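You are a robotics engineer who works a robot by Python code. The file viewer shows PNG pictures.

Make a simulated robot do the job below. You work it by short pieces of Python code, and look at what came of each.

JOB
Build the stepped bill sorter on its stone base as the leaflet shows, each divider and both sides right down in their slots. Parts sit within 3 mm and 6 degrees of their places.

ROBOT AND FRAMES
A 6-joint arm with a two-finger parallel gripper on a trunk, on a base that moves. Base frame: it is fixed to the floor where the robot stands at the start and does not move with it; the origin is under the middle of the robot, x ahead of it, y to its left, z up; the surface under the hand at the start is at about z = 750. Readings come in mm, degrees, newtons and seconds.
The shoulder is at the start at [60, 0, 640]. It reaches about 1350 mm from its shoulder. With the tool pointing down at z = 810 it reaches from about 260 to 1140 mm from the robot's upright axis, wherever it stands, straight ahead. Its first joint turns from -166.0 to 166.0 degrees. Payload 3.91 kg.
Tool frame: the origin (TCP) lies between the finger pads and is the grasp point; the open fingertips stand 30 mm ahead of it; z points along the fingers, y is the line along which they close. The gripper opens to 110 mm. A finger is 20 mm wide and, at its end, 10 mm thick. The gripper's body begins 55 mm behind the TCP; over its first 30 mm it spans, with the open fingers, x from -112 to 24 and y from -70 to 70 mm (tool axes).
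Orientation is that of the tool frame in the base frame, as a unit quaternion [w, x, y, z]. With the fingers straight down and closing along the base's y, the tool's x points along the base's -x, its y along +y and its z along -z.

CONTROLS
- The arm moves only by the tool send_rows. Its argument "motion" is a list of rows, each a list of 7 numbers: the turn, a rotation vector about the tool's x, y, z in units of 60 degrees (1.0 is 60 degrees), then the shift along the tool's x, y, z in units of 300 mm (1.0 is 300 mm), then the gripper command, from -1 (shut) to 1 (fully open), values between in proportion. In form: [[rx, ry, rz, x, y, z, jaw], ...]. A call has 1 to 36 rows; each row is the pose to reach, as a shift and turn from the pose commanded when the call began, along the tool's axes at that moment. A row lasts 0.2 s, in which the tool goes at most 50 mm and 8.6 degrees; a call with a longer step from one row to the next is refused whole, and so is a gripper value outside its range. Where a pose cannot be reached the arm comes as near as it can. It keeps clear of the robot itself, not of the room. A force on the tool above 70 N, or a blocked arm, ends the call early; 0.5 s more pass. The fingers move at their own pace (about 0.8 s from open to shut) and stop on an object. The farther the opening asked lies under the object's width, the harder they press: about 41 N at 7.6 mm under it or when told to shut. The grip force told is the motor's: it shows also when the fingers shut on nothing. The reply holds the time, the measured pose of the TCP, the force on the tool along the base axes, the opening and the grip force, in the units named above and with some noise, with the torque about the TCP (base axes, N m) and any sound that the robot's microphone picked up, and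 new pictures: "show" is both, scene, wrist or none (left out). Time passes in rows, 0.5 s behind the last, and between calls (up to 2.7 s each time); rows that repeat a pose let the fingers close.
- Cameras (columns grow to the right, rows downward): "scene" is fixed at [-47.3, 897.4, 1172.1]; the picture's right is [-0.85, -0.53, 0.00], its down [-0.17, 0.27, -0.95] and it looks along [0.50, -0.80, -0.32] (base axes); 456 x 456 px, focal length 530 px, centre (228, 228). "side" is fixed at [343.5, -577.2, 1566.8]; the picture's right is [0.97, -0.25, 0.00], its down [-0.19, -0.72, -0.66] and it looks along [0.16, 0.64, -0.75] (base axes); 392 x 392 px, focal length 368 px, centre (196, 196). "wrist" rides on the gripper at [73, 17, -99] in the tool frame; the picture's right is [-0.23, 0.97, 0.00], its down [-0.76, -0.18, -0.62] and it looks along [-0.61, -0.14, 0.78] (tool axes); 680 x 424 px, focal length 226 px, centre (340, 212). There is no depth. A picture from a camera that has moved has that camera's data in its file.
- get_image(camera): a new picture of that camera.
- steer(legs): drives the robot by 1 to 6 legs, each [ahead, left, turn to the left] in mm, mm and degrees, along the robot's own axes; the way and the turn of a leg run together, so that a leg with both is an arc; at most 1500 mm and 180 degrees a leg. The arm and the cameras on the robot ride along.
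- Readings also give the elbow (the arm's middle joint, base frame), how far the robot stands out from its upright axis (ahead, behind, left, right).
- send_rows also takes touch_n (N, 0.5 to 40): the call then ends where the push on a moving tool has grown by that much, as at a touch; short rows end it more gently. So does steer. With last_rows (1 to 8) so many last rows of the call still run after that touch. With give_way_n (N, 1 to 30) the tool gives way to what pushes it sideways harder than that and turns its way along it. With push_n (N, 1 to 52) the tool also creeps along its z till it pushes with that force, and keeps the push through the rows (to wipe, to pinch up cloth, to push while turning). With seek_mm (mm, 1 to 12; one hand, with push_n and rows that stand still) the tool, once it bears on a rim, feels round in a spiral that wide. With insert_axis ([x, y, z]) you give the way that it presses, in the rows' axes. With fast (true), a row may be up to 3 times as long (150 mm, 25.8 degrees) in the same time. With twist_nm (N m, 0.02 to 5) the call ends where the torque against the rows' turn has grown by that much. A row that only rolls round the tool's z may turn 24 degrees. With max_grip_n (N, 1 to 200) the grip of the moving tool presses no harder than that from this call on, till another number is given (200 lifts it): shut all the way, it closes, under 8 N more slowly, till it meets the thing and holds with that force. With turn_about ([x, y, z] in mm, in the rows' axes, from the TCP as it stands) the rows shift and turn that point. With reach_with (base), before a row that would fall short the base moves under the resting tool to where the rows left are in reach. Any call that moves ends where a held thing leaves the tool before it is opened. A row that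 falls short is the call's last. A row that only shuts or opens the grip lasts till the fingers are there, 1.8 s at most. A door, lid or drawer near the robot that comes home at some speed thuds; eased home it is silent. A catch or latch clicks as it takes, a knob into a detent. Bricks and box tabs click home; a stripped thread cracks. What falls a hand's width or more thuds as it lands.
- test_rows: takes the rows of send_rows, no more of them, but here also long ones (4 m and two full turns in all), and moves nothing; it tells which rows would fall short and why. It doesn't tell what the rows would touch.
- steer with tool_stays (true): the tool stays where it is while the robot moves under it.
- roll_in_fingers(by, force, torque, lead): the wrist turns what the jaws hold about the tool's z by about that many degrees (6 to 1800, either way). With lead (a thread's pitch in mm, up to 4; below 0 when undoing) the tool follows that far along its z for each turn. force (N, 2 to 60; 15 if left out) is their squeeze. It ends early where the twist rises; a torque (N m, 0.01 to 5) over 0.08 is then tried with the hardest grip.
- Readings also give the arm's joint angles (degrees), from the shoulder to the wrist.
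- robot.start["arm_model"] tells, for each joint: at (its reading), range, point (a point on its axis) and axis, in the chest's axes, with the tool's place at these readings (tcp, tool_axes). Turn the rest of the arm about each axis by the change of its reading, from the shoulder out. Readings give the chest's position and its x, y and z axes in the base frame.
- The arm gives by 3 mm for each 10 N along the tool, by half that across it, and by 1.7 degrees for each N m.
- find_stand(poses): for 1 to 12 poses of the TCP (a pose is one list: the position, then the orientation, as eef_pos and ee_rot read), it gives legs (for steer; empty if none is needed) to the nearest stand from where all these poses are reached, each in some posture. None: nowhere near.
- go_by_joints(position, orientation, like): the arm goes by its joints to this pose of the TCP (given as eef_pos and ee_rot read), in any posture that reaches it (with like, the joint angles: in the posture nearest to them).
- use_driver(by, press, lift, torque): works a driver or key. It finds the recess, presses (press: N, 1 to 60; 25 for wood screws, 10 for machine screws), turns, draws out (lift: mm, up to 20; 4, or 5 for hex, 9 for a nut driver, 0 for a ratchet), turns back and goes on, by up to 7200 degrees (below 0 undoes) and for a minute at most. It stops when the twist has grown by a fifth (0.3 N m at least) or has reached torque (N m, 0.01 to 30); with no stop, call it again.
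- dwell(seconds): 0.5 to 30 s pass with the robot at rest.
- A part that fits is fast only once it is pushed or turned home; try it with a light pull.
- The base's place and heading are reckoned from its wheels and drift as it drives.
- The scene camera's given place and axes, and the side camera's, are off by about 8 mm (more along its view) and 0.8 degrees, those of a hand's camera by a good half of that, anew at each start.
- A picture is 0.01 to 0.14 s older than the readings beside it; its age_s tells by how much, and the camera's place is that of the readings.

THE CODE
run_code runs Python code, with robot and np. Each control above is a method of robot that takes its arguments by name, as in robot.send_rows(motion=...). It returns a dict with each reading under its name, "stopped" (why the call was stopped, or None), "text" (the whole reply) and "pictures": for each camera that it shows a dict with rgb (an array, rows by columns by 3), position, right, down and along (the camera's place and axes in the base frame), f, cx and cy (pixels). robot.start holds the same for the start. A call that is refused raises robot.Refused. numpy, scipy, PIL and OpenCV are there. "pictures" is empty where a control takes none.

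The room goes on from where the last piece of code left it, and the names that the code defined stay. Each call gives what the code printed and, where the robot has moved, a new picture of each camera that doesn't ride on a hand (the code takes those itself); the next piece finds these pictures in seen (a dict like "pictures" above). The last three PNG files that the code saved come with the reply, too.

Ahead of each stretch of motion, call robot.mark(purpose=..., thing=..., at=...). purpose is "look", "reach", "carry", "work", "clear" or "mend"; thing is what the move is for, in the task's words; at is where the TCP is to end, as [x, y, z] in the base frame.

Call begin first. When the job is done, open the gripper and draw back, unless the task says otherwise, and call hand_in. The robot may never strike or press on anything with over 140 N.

Request:
begin()

```text
The code runs in /workdir/runs/start0.
t: 0.0
eef_pos: [583.6, -107.7, 1099.4]
ee_rot: [-0.001, 0.0, 1.0, 0.0]
force: [-0.8, 0.5, -0.9]
moment: [0.03, 0.01, 0.0]
grip_width: 110.0
grip_force: 0.1
joint angles: [11.6, -5.7, 0.0, 93.1, 0.0, 92.5, -11.6]
elbow: [45.7, 2.6, 1234.5]
robot x, y, heading: [4.5, -2.1, 0.3]
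stands out: [699.0, 305.0, 305.0, 305.0]
chest position: [61.3, -1.1, 638.0]
chest axes: [[1.0, 0.0, -0.0025], [0.0, 1.0, 0.0003], [0.0025, -0.0003, 1.0]]
at 0 s; pictures: scene, side
```

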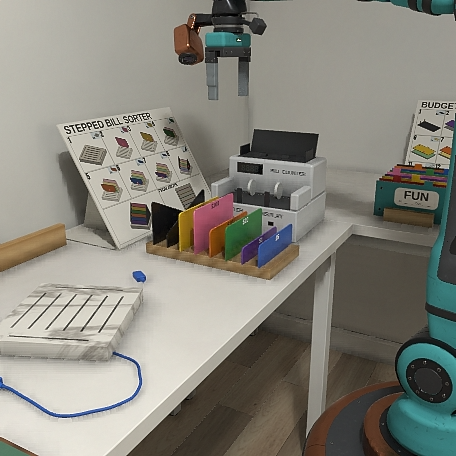

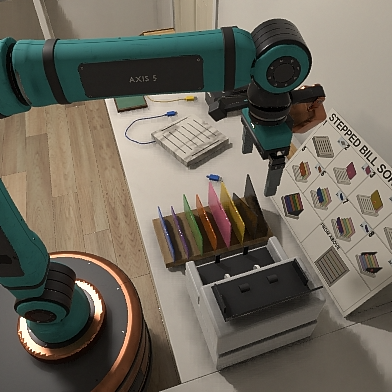

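```python
from PIL import Image
import os
print({k:v for k,v in robot.start.items() if k!='pictures'})
def save(p,name,s=2,crop=None):
    im=Image.fromarray(np.asarray(p['rgb']).astype(np.uint8))
    if crop: im=im.crop(crop)
    im=im.resize((int(im.width*s),int(im.height*s)),Image.LANCZOS); im.save(name)
P={}
for c in ['scene','side','wrist']:
    r=robot.get_image(camera=c)
    P[c]=r['pictures'][c]
    print(c,{k:v for k,v in P[c].items() if k!='rgb'})
save(P['scene'],'scene.png',3);save(P['side'],'side.png',3);save(P['wrist'],'wrist.png',2)
```

```text
{'stopped': None, 'text': 't: 0.0\neef_pos: [583.6, -107.7, 1099.4]\nee_rot: [-0.001, 0.0, 1.0, 0.0]\nforce: [-0.8, 0.5, -0.9]\nmoment: [0.03, 0.01, 0.0]\ngrip_width: 110.0\ngrip_force: 0.1\njoint angles: [11.6, -5.7, 0.0, 93.1, 0.0, 92.5, -11.6]\nelbow: [45.7, 2.6, 1234.5]\nrobot x, y, heading: [4.5, -2.1, 0.3]\nstands out: [699.0, 305.0, 305.0, 305.0]\nchest position: [61.3, -1.1, 638.0]\nchest axes: [[1.0, 0.0, -0.0025], [0.0, 1.0, 0.0003], [0.0025, -0.0003, 1.0]]', 't': 0.0, 'eef_pos': [583.6, -107.7, 1099.4], 'ee_rot': [-0.001, 0.0, 1.0, 0.0], 'force': [-0.8, 0.5, -0.9], 'moment': [0.03, 0.01, 0.0], 'grip_width': 110.0, 'grip_force': 0.1, 'joint angles': [11.6, -5.7, 0.0, 93.1, 0.0, 92.5, -11.6], 'elbow': [45.7, 2.6, 1234.5], 'robot x, y, heading': [4.5, -2.1, 0.3], 'stands out': [699.0, 305.0, 305.0, 305.0], 'chest position': [61.3, -1.1, 638.0], 'chest axes': [[1.0, 0.0, -0.0025], [0.0, 1.0, 0.0003], [0.0025, -0.0003, 1.0]], 'arm_model': {'at': [11.58, -5.68, 0.0, 93.08, 0.01, 92.52, -11.58], 'range': [[-164.0, 164.0], [-84.0, 118.0], [0.0, 0.0], [2.0, 147.0], [-164.0, 164.0], [-115.0, 115.0], [-172.0, 172.0]], 'point': [[-1.2, 0.2, -149.3], [-1.6, 0.2, 0.7], [-19.3, 3.8, 177.6], [-15.5, 2.9, 595.1], [153.7,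 -31.7, 649.7], [517.8, -106.3, 667.5], [518.1, -106.4, 597.5]], 'axis': [[0.0025, -0.0003, -1.0], [0.2007, 0.9797, 0.0002], [0.0, 0.0, 0.0], [0.2007, 0.9797, 0.0002], [0.9785, -0.2005, 0.0479], [0.2007, 0.9797, 0.0004], [0.0039, -0.0004, -1.0]], 'slides': [False, False, False, False, False, False, False], 'tcp': [518.6, -106.4, 462.5], 'tool_axes': [[-1.0, 0.0, -0.0039], [0.0, 1.0, -0.0004], [0.0039, -0.0004, -1.0]]}}
scene {'position': array([ -47.3,  897.4, 1172.1]), 'right': array([-0.8499, -0.527 ,  0.    ]), 'down': array([-0.1694,  0.2732, -0.9469]), 'along': array([ 0.499 , -0.8048, -0.3215]), 'f': 530.1, 'cx': 228.0, 'cy': 228.0, 'age_s': 0.099}
side {'position': array([ 343.5, -577.2, 1566.8]), 'right': array([ 0.9688, -0.248 ,  0.    ]), 'down': array([-0.1854, -0.724 , -0.6645]), 'along': array([ 0.1648,  0.6437, -0.7473]), 'f': 367.8, 'cx': 196.0, 'cy': 196.0, 'age_s': 0.068}
wrist {'position': array([ 511.2,  -89. , 1197.9]), 'right': array([2.274e-01, 9.739e-01, 2.000e-04]), 'down': array([ 0.7617, -0.178 ,  0.6229]), 'along': array([ 0.6067, -0.1415, -0.7823]), 'f': 226.3, 'cx': 340.0, 'cy': 212.0, 'age_s': 0.092}
at 0 s; pictures: scene.png, side.png, wrist.png
```

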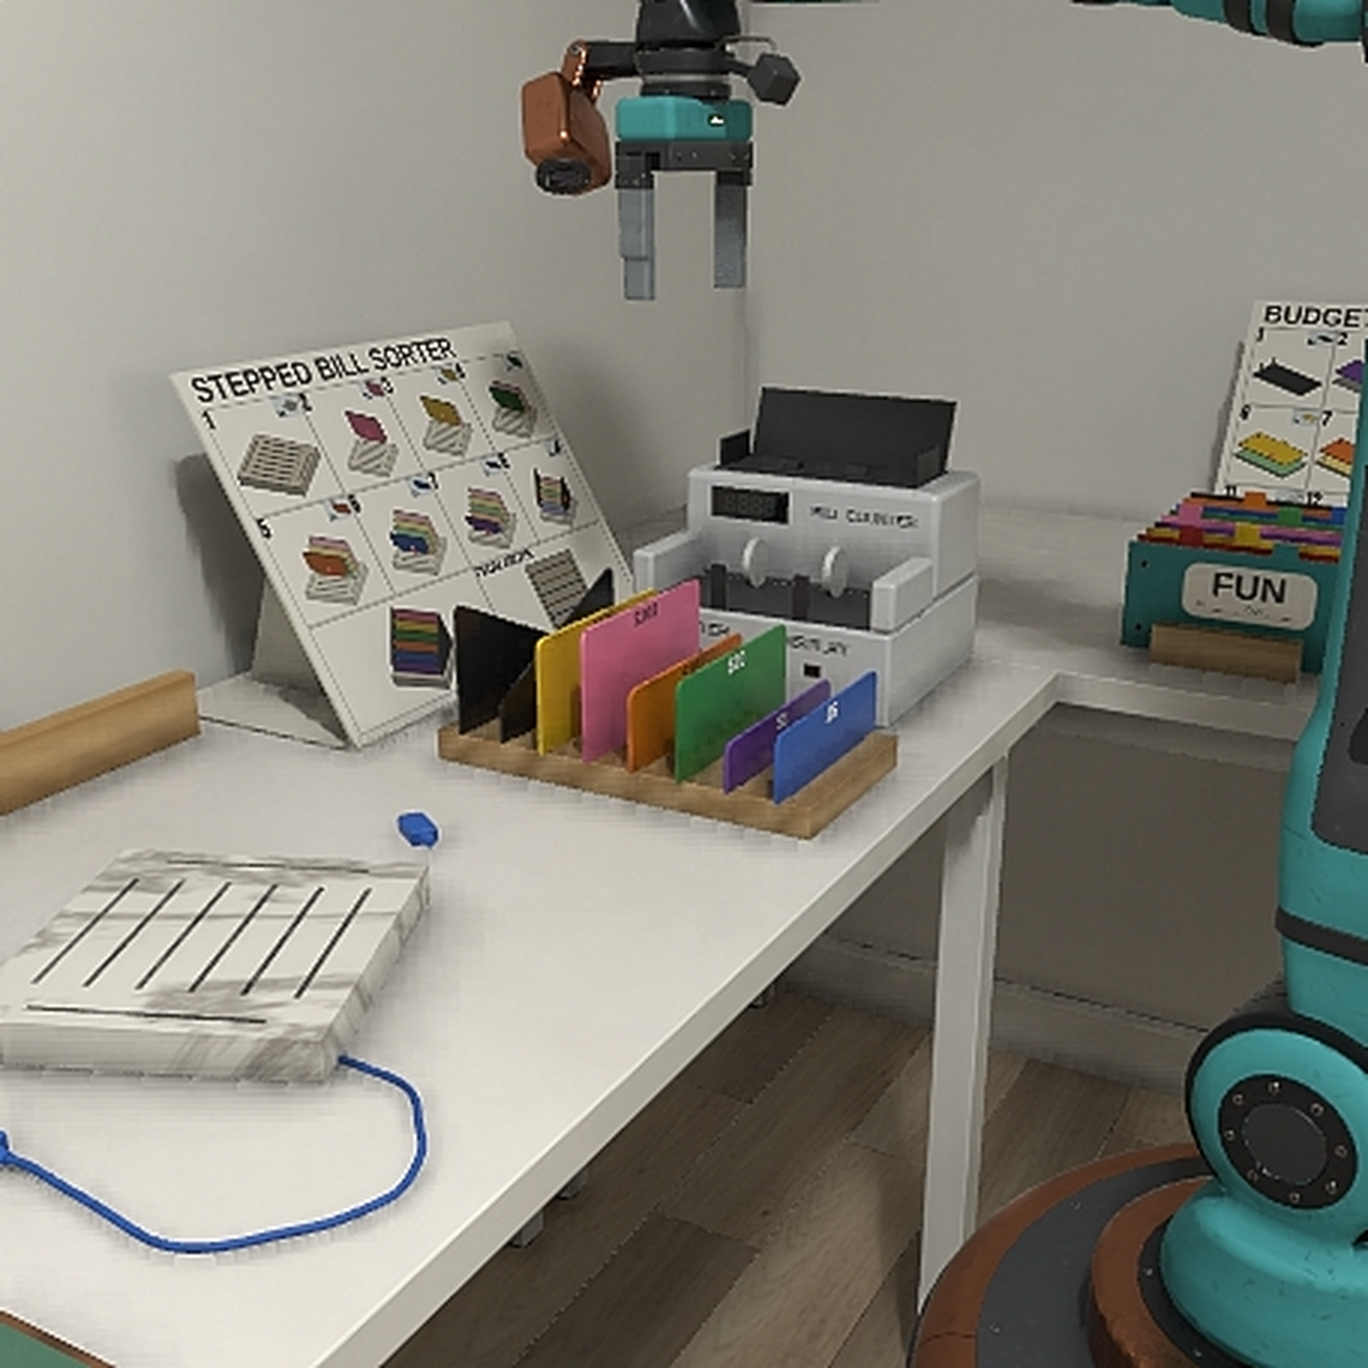

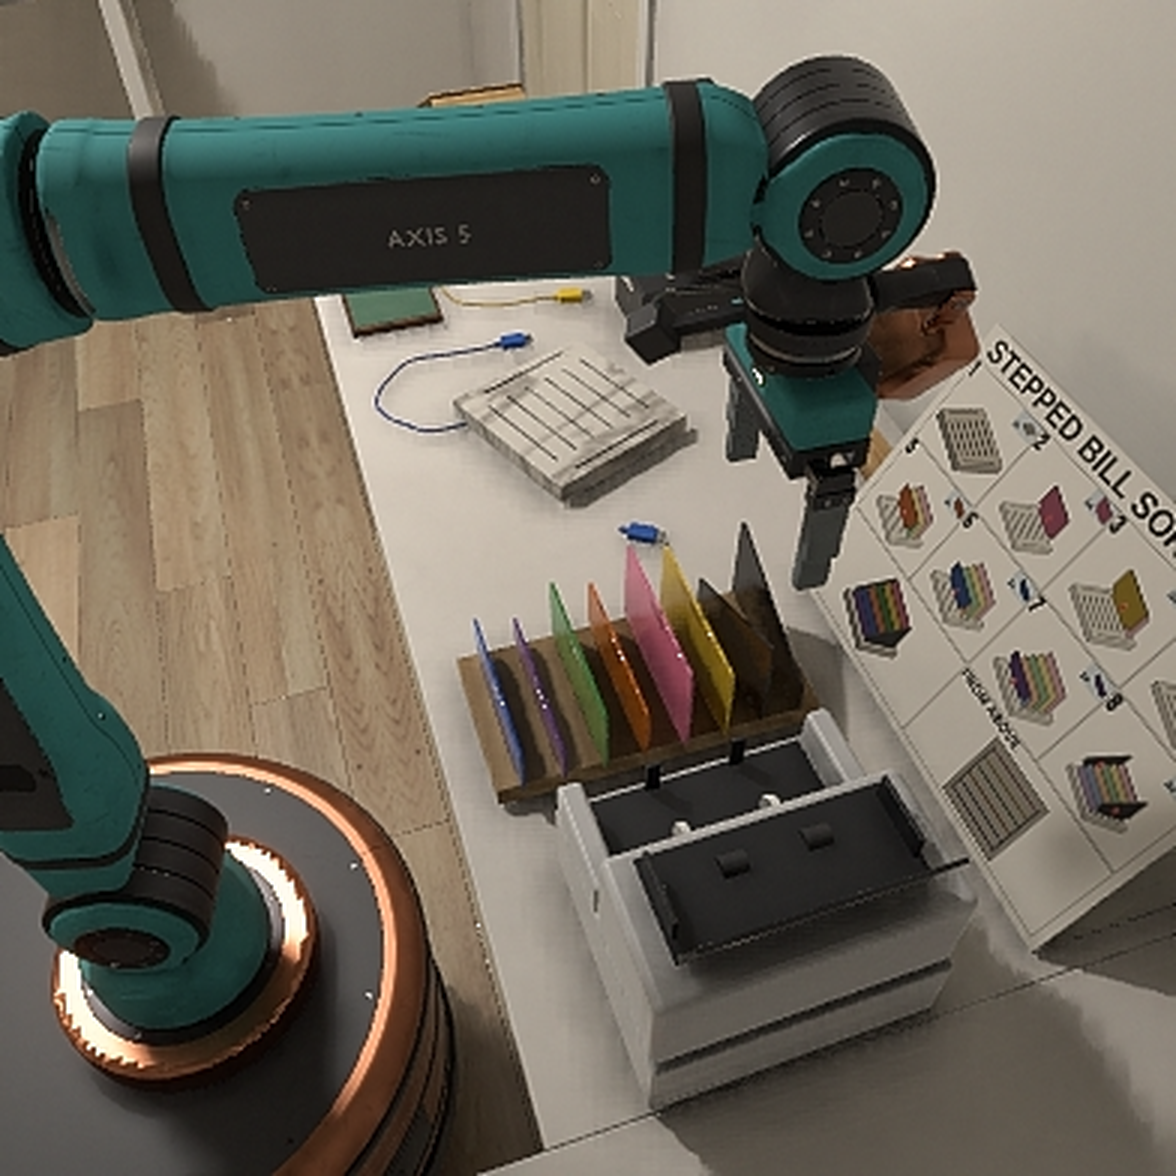

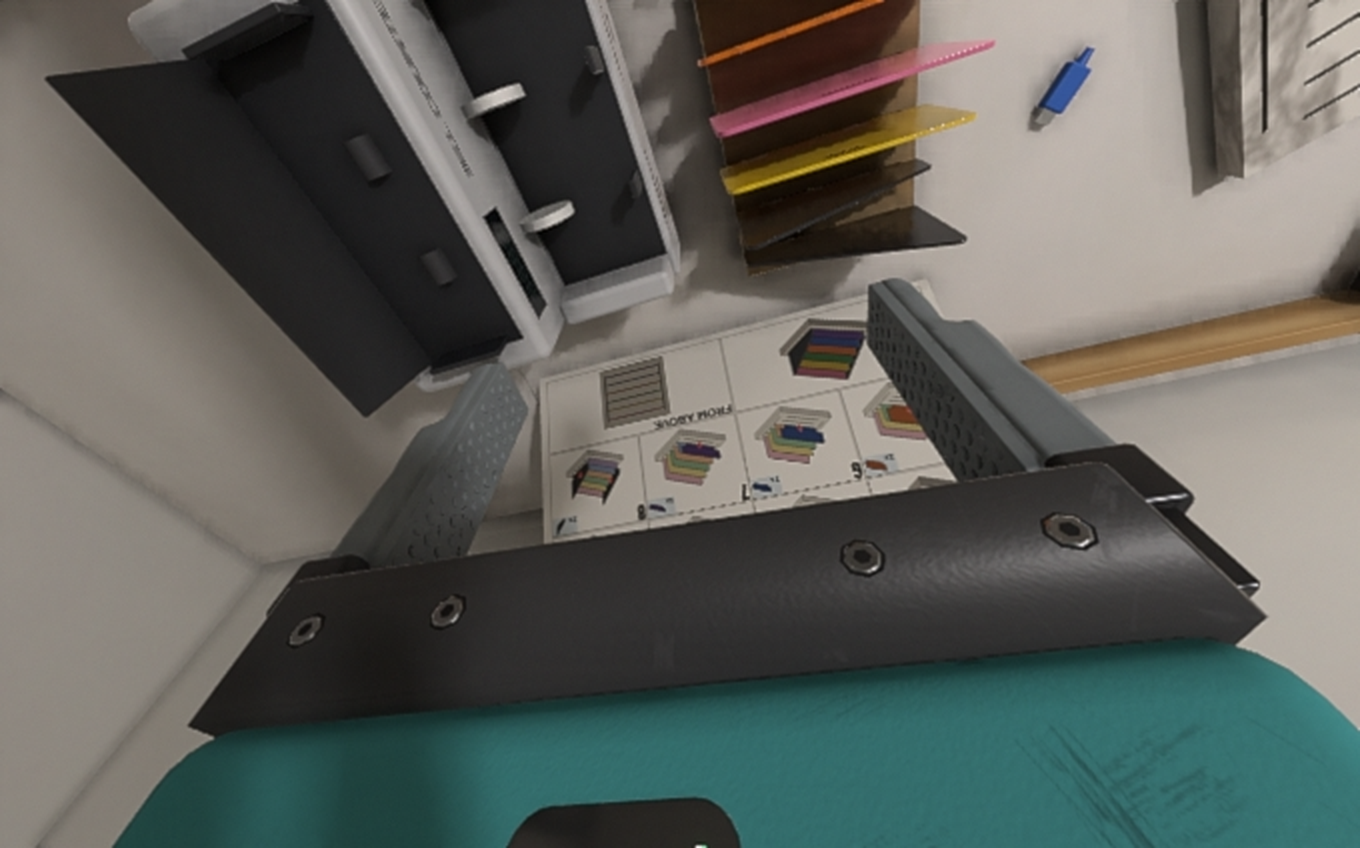

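```python
def avg(c,n=8):
    ps=[robot.get_image(camera=c)['pictures'][c] for i in range(n)]
    p=dict(ps[-1]); p['rgb']=np.mean([q['rgb'].astype(float) for q in ps],0)
    for k in ['position','right','down','along']:
        p[k]=np.mean([q[k] for q in ps],0)
    return p
A0={c:avg(c,10) for c in ['scene','side','wrist']}
save(A0['scene'],'a.png',8,(50,100,220,255))
save(A0['side'],'b.png',7,(265,100,392,320))
im=Image.fromarray(A0['wrist']['rgb'].astype(np.uint8)).crop((260,130,490,280)).rotate(180).resize((230*6,150*6),Image.LANCZOS);im.save('c.png')
print(robot.get_image(camera='scene')['text'])
```

```text
taken
at 0 s; pictures: a.png, b.png, c.png
```

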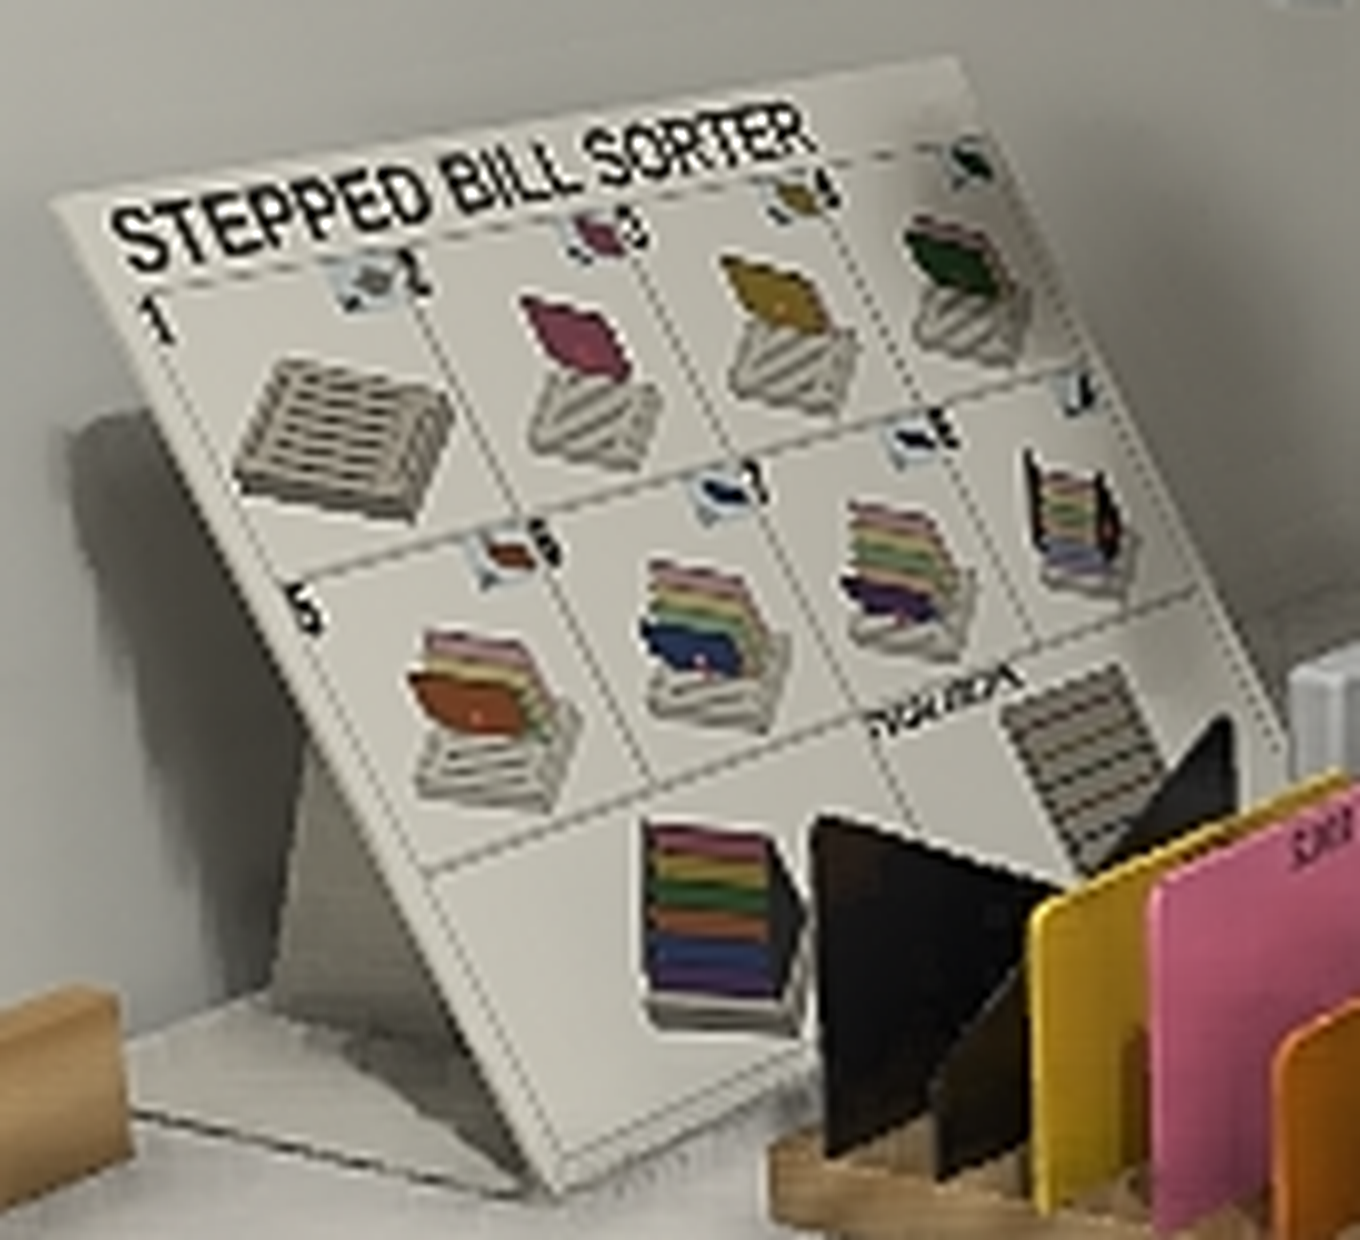

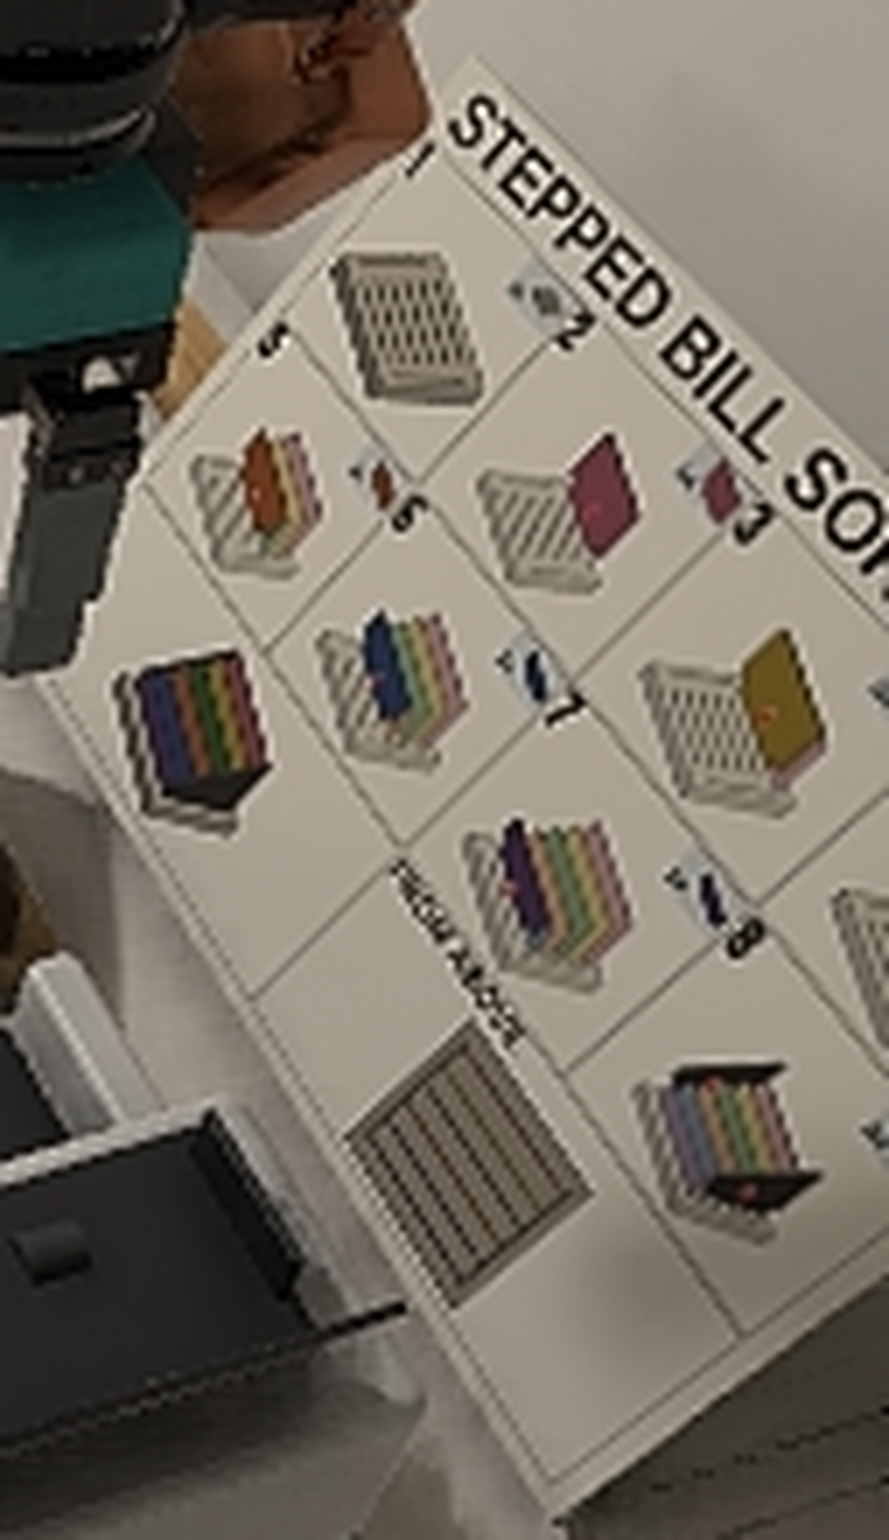

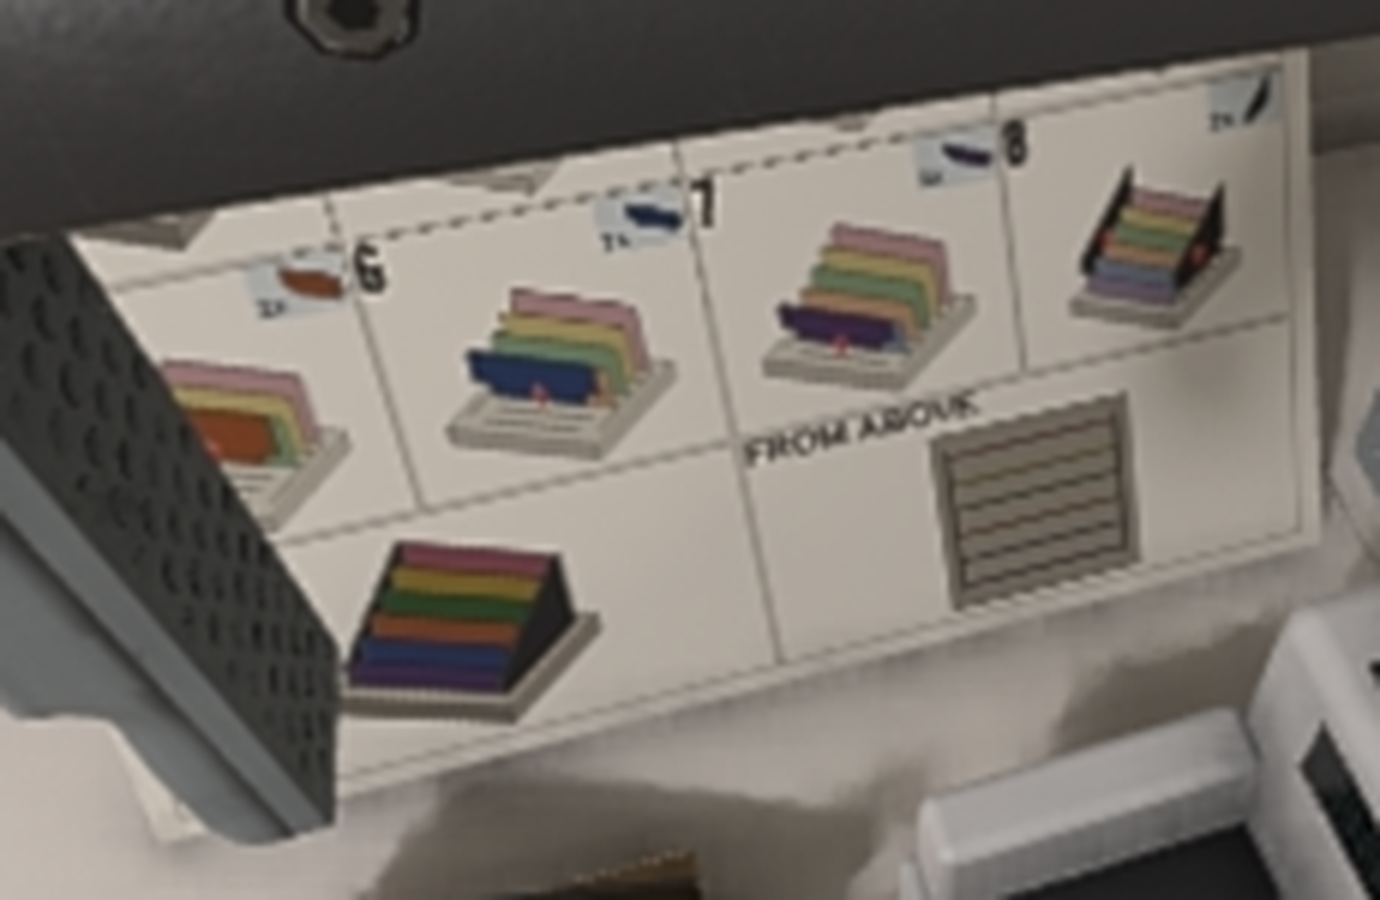

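```python
from PIL import ImageDraw
def zoom(p,name,crop,s,pts=None,lines=None,grid=10,gain=1.0,gamma=1.0):
    a=np.clip(255*(np.asarray(p['rgb'],float)/255)**gamma*gain,0,255).astype(np.uint8)
    im=Image.fromarray(a).crop(crop); im=im.resize((int(im.width*s),int(im.height*s)),Image.BICUBIC)
    d=ImageDraw.Draw(im)
    if grid:
        for x in range((crop[0]//grid+1)*grid,crop[2],grid):
            d.line([((x-crop[0])*s,0),((x-crop[0])*s,8)],fill=(255,0,0)); d.text(((x-crop[0])*s+2,8),str(x),fill=(255,0,0))
        for y in range((crop[1]//grid+1)*grid,crop[3],grid):
            d.line([(0,(y-crop[1])*s),(8,(y-crop[1])*s)],fill=(255,0,0)); d.text((10,(y-crop[1])*s-4),str(y),fill=(255,0,0))
    T=lambda q:((q[0]-crop[0])*s,(q[1]-crop[1])*s)
    for q in (pts if pts is not None else []):
        x,y=T(q); d.ellipse([x-3,y-3,x+3,y+3],outline=(0,255,255))
    for l in (lines if lines is not None else []):
        d.line([T(q) for q in l],fill=(0,255,255),width=1)
    im.save(name)
zoom(A0['scene'],'a.png',(135,180,310,290),8,gamma=.7)
zoom(A0['scene'],'b.png',(0,265,160,375),8)
zoom(A0['side'],'c.png',(140,100,290,280),7,gamma=.7)
```

```text
at 0 s; pictures: a.png, b.png, c.png
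```

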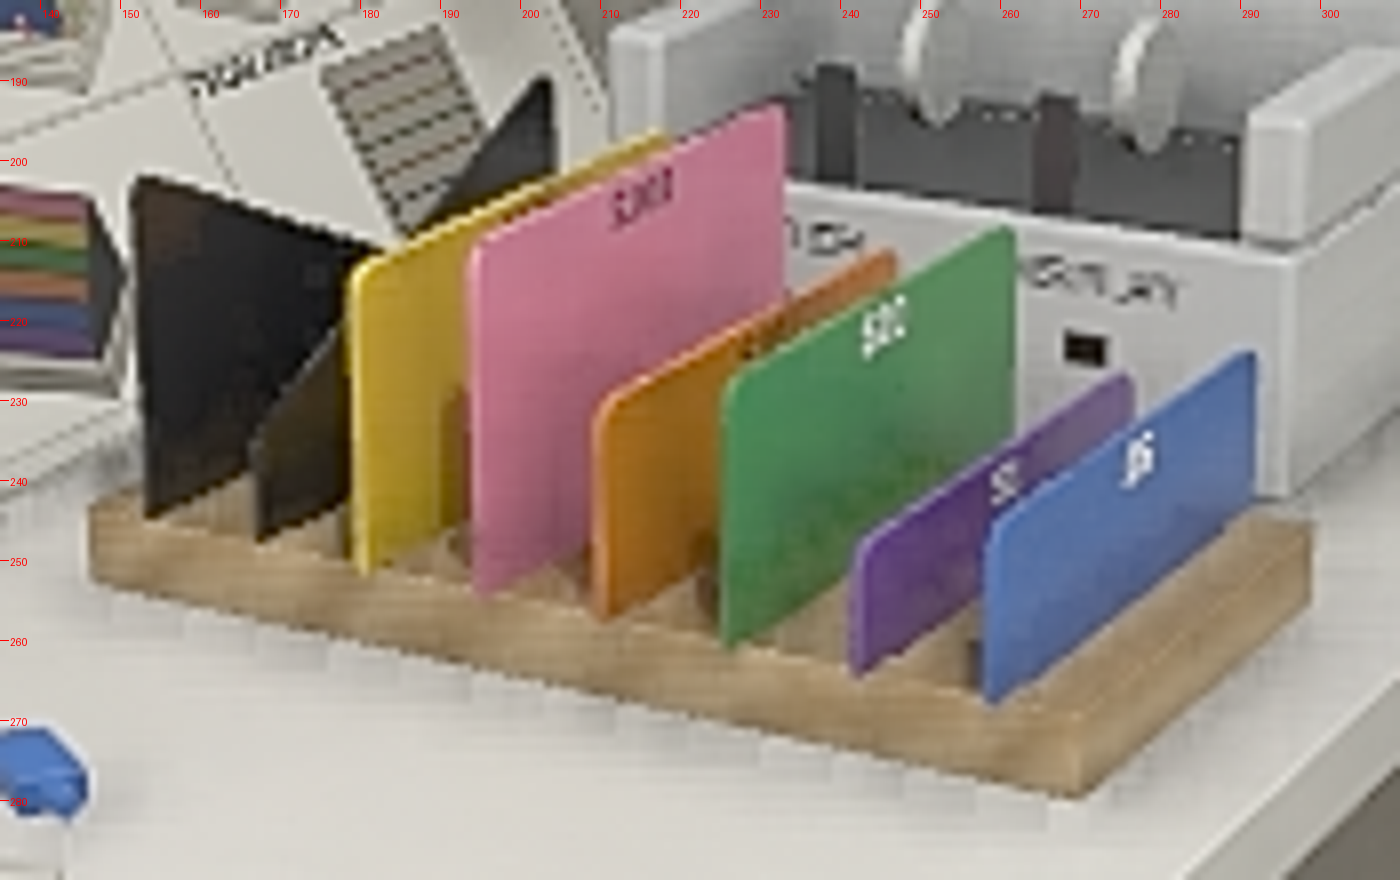

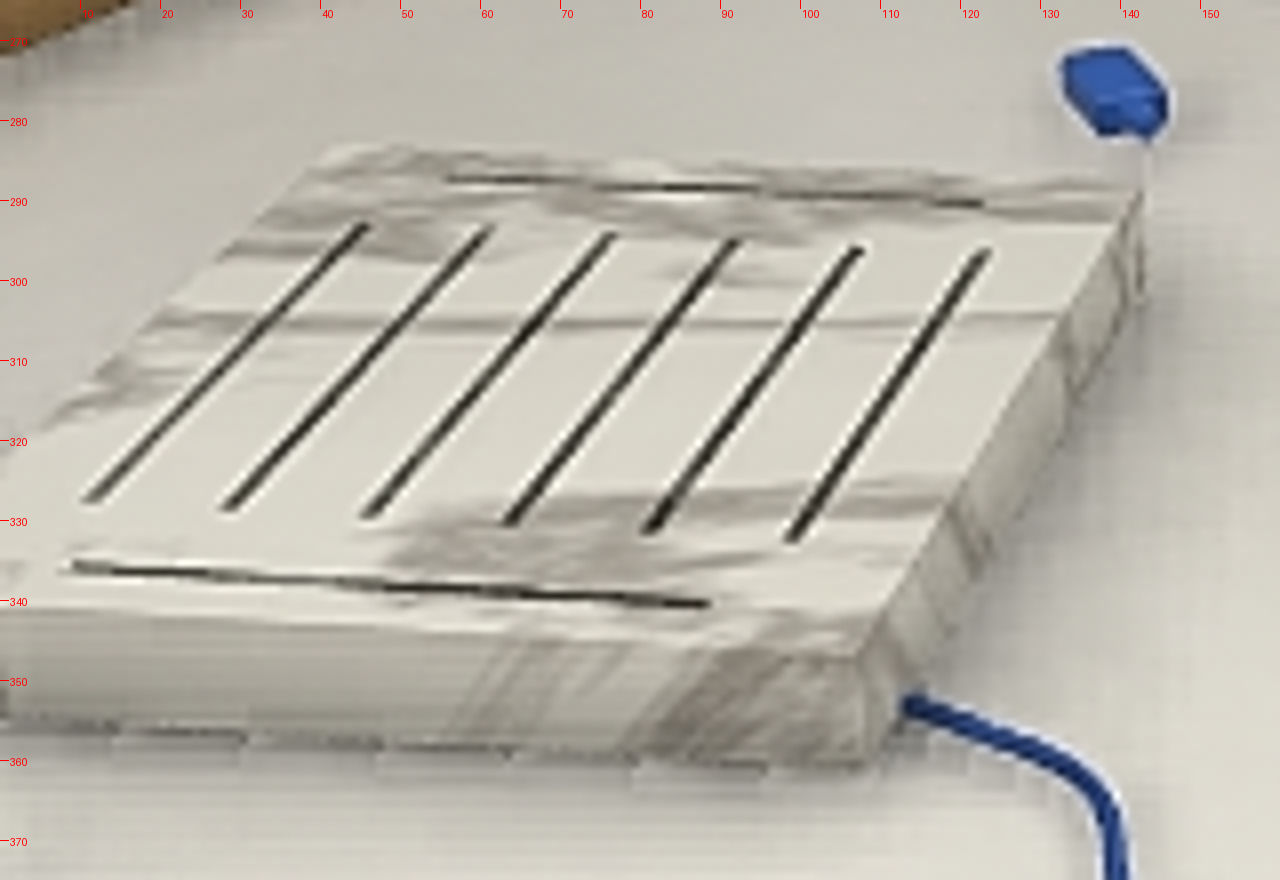

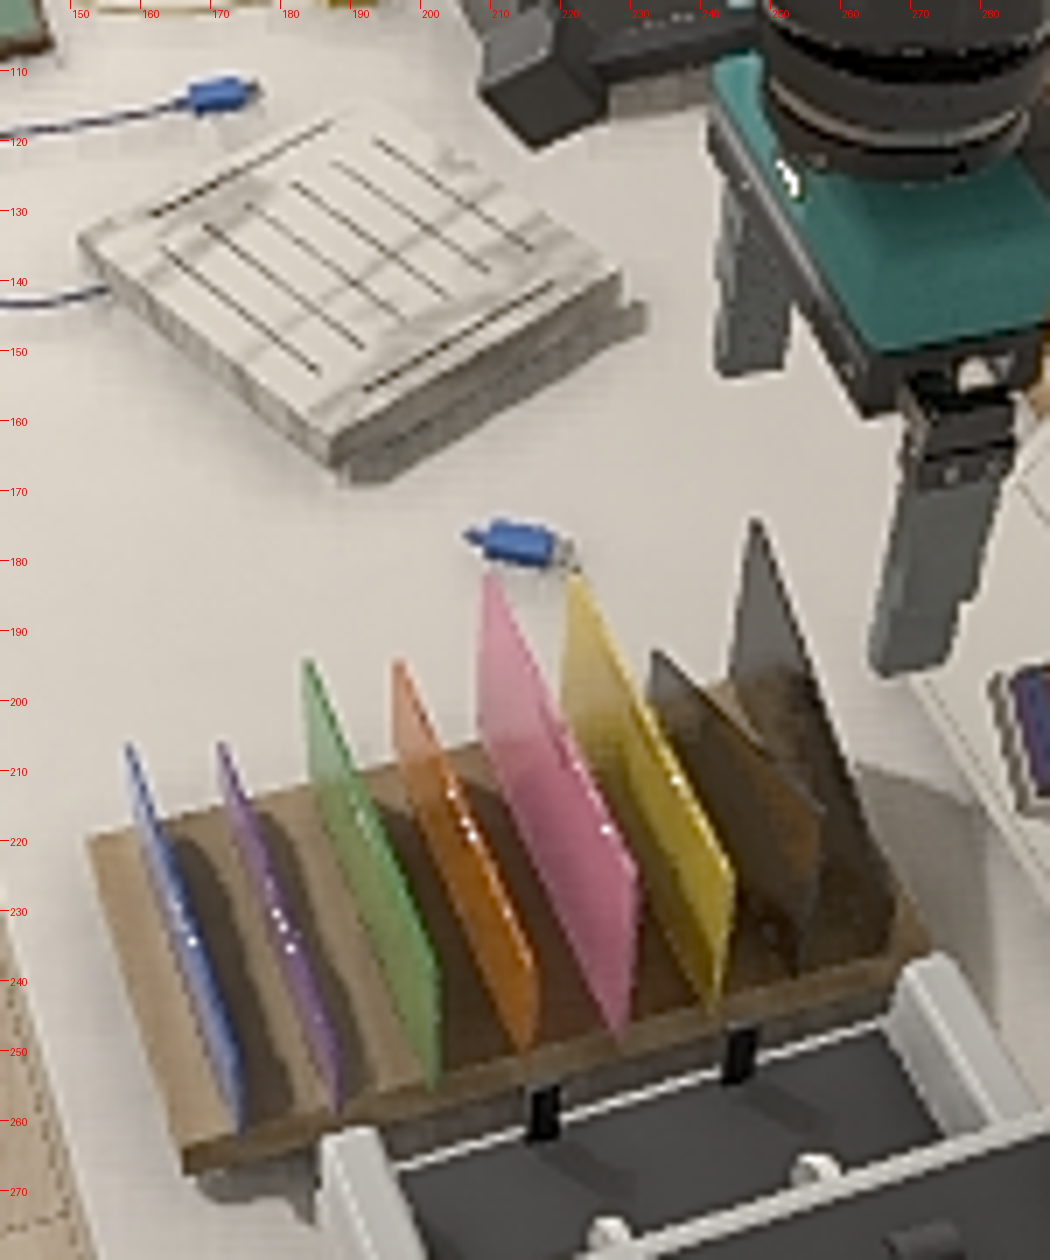

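```python
def ray(p,uv):
    d=p['along']+p['right']*(uv[0]-p['cx'])/p['f']+p['down']*(uv[1]-p['cy'])/p['f']
    return np.array(p['position'],float),d/np.linalg.norm(d)
def proj(p,X):
    v=np.asarray(X,float)-p['position']; z=v@p['along']
    return np.stack([p['cx']+p['f']*(v@p['right'])/z,p['cy']+p['f']*(v@p['down'])/z],-1)
def tri(*obs):
    M=np.zeros((3,3));b=np.zeros(3);R=[ray(p,uv) for p,uv in obs]
    for o,d in R:
        Q=np.eye(3)-np.outer(d,d);M+=Q;b+=Q@o
    X=np.linalg.solve(M,b)
    return X,[round(float(np.linalg.norm(np.cross(X-o,d))),1) for o,d in R]
def onz(p,uv,z):
    o,d=ray(p,uv);return o+d*(z-o[2])/d[2]
np.set_printoptions(precision=2,suppress=True,linewidth=160)
sa=lambda x,y:(135+x/8,180+y/8); sb=lambda x,y:(x/8,265+y/8); sc=lambda x,y:(140+x/7,100+y/7)
S,D,W=A0['scene'],A0['side'],A0['wrist']
pairs={'s0R':(sb(366,224),sc(535,252)),'s0L':(sb(87,502),sc(375,139)),
's1R':(sb(491,227),sc(490,273)),'s1L':(sb(226,510),sc(332,160)),
's2R':(sb(613,233),sc(448,298)),'s2L':(sb(366,517),sc(290,181)),
's3R':(sb(737,239),sc(406,324)),'s3L':(sb(508,525),sc(247,202)),
's4R':(sb(860,246),sc(364,350)),'s4L':(sb(649,533),sc(203,224)),
's5R':(sb(986,249),sc(321,375)),'s5L':(sb(790,542),sc(160,246)),
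'RsB':(sb(446,178),sc(555,283)),'RsF':(sb(985,204),sc(362,392)),
'LsB':(sb(72,566),sc(332,122)),'LsF':(sb(711,604),sc(150,216)),
'cFR':(sb(1142,182),sc(329,440)),'cFL':(sb(862,655),sc(78,232)),'cBR':(sb(333,146),sc(622,268)),
'cFRb':(sb(1145,296),sc(331,470)),
'pinkL':(sa(470,240),sc(487,572)),'pinkR':(sa(785,98),sc(637,872)),
'yelL':(sa(353,266),sc(573,570)),
'orL':(sa(597,398),sc(397,659)),'orR':(sa(895,245),sc(538,963)),
'grL':(sa(727,377),sc(307,658)),'grR':(sa(1013,221),sc(438,975)),
'puL':(sa(855,542),sc(220,741)),'puR':(sa(1132,367),sc(339,1066)),
'blL':(sa(990,520),sc(127,742)),'blR':(sa(1255,346),sc(237,1075)),
'S1tall':(sa(550,72),sc(825,812)),'S1short':(sa(254,437),sc(654,648)),'S2tall':(sa(135,172),sc(755,518)),
'rackFL':(sa(1080,718),sc(87,840)),'rackFR':(sa(1312,522),sc(184,1152))}
for k,(a,b) in pairs.items():
    print(k,*tri((S,a),(D,b)))
zoom(W,'a.png',(335,0,515,150),7,gamma=.7)
zoom(W,'b.png',(570,0,680,110),9,gamma=.8)
```

```text
s0R [655.51 357.28 770.71] [2.1, 2.1]
s0L [603.38 465.92 769.94] [3.1, 3.1]
s1R [629.5  345.78 772.01] [2.0, 2.0]
s1L [578.19 454.25 770.12] [3.2, 3.2]
s2R [605.43 333.54 771.63] [2.1, 2.1]
s2L [553.7  442.27 770.35] [3.0, 3.0]
s3R [581.56 320.84 771.11] [2.1, 2.1]
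s3L [529.02 430.39 770.6 ] [2.7, 2.7]
s4R [558.04 308.39 770.46] [2.0, 2.0]
s4L [504.43 418.62 770.69] [2.6, 2.6]
s5R [534.23 295.63 770.84] [1.7, 1.7]
s5L [480.51 406.84 770.57] [2.2, 2.2]
RsB [658.35 332.64 770.91] [2.4, 2.4]
RsF [549.58 279.33 771.01] [1.5, 1.5]
LsB [584.84 483.38 770.91] [2.7, 2.7]
LsF [479.04 429.72 770.33] [0.9, 0.9]
cFR [527.81 252.38 770.78] [1.8, 1.8]
cFL [443.28 427.56 769.78] [1.5, 1.5]
cBR [692.6  334.94 771.24] [2.3, 2.3]
cFRb [527.7  256.39 746.01] [0.5, 0.5]
pinkL [546.5   68.66 864.35] [0.8, 0.8]
pinkR [552.5  -86.05 867.53] [3.5, 3.5]
yelL [581.69  71.61 852.87] [0.3, 0.3]
orL [510.69  65.7  828.16] [0.8, 0.8]
orR [518.17 -88.31 829.36] [3.8, 3.8]
grL [474.36  63.8  840.  ] [0.1, 0.1]
grR [481.83 -91.52 840.69] [2.8, 2.8]
puL [438.53  62.26 803.49] [0.2, 0.2]
puR [445.71 -94.93 803.54] [2.7, 2.7]
blL [402.51  60.27 815.73] [0.1, 0.1]
blR [409.72 -96.85 815.09] [2.3, 2.3]
S1tall [624.67 -76.58 866.97] [2.6, 2.6]
S1short [617.83  69.89 799.64] [0.1, 0.1]
S2tall [653.74  69.31 866.05] [0.8, 0.8]
rackFL [380.96  54.78 767.72] [1.0, 1.0]
rackFR [389.2  -94.03 769.22] [2.0, 2.0]
at 0 s; pictures: a.png, b.png
```

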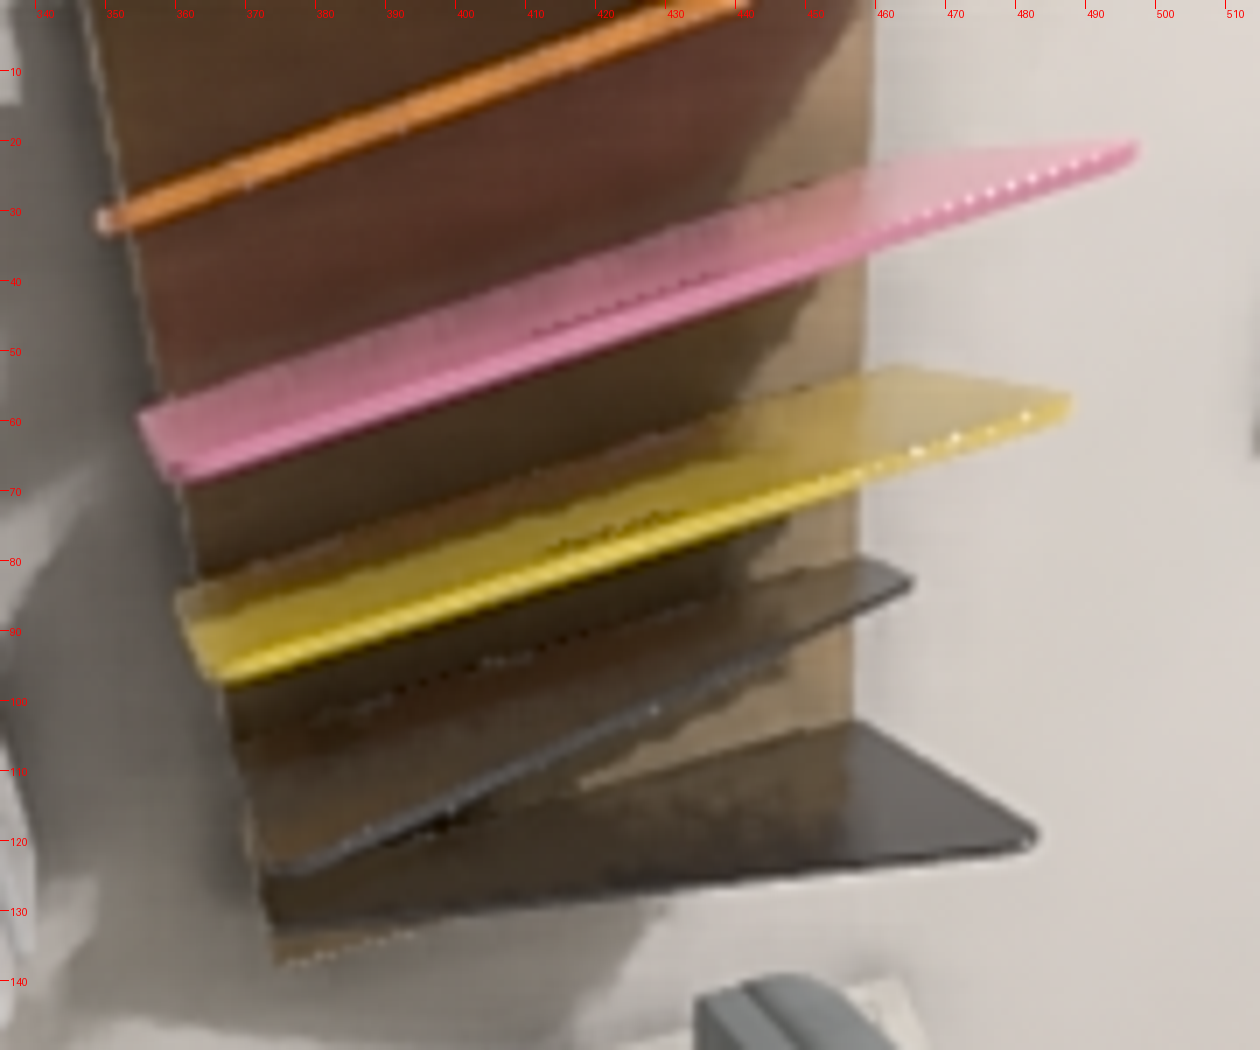

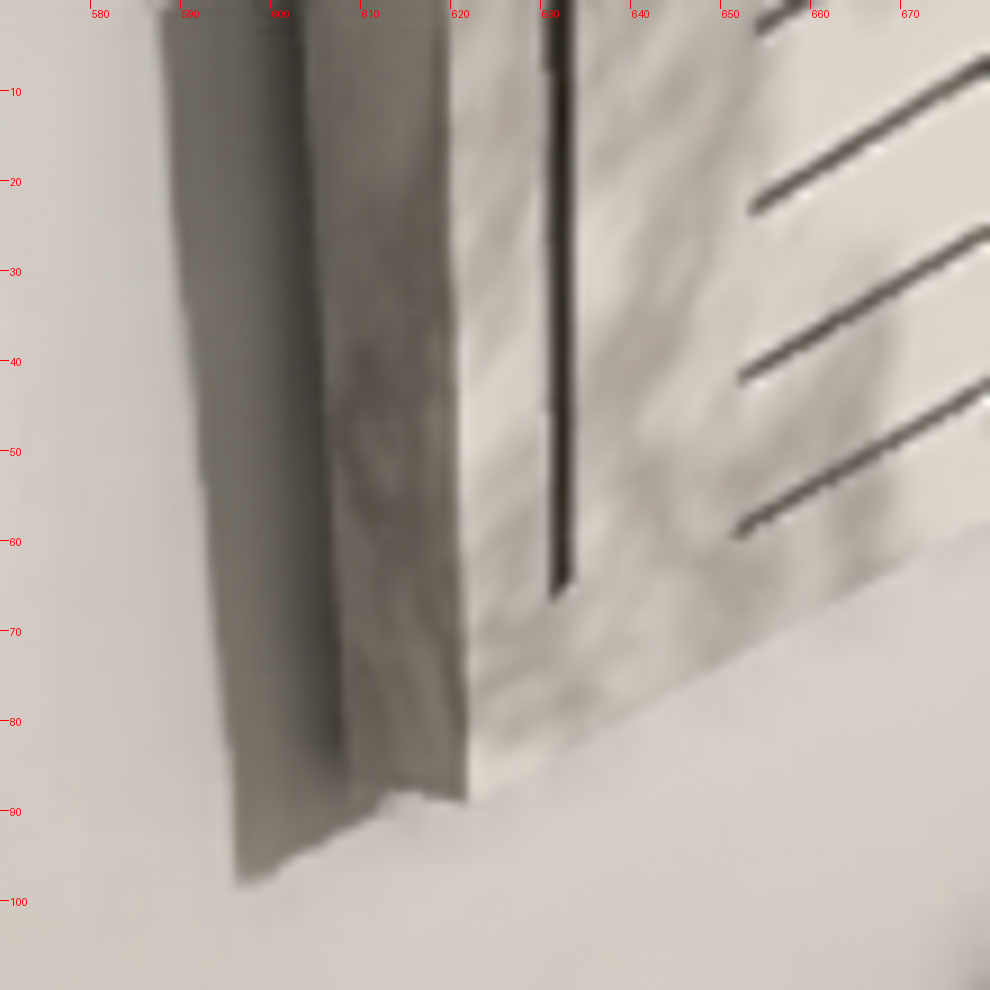

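```python
rs=[robot.get_image(camera='wrist') for i in range(6)]
print(rs[0].keys())
for r in rs:
    p=r['pictures']['wrist'];print(p['position'],np.array2string(p['along'],precision=4),np.array2string(p['right'],precision=4),p['age_s'])
print(np.std([r['pictures']['wrist']['rgb'].astype(float) for r in rs],0).mean())
zoom(S,'a.png',(165,0,280,110),10,gamma=.7)
zoom(W,'b.png',(420,130,640,330),6,gamma=.7)
zoom(W,'c.png',(90,160,290,370),6,gamma=.7)
```

```text
dict_keys(['stopped', 'text', 'taken', 'pictures'])
[ 511.2  -89.  1197.9] [ 0.6067 -0.1415 -0.7823] [0.2274 0.9739 0.0002] 0.092
[ 511.2  -89.  1197.9] [ 0.6067 -0.1415 -0.7823] [0.2274 0.9739 0.0002] 0.092
[ 511.2  -89.  1197.9] [ 0.6067 -0.1415 -0.7823] [0.2274 0.9739 0.0002] 0.092
[ 511.2  -89.  1197.9] [ 0.6067 -0.1415 -0.7823] [0.2274 0.9739 0.0002] 0.092
[ 511.2  -89.  1197.9] [ 0.6067 -0.1415 -0.7823] [0.2274 0.9739 0.0002] 0.092
[ 511.2  -89.  1197.9] [ 0.6067 -0.1415 -0.7823] [0.2274 0.9739 0.0002] 0.092
3.7714015048042717
at 0 s; pictures: a.png, b.png, c.png
```

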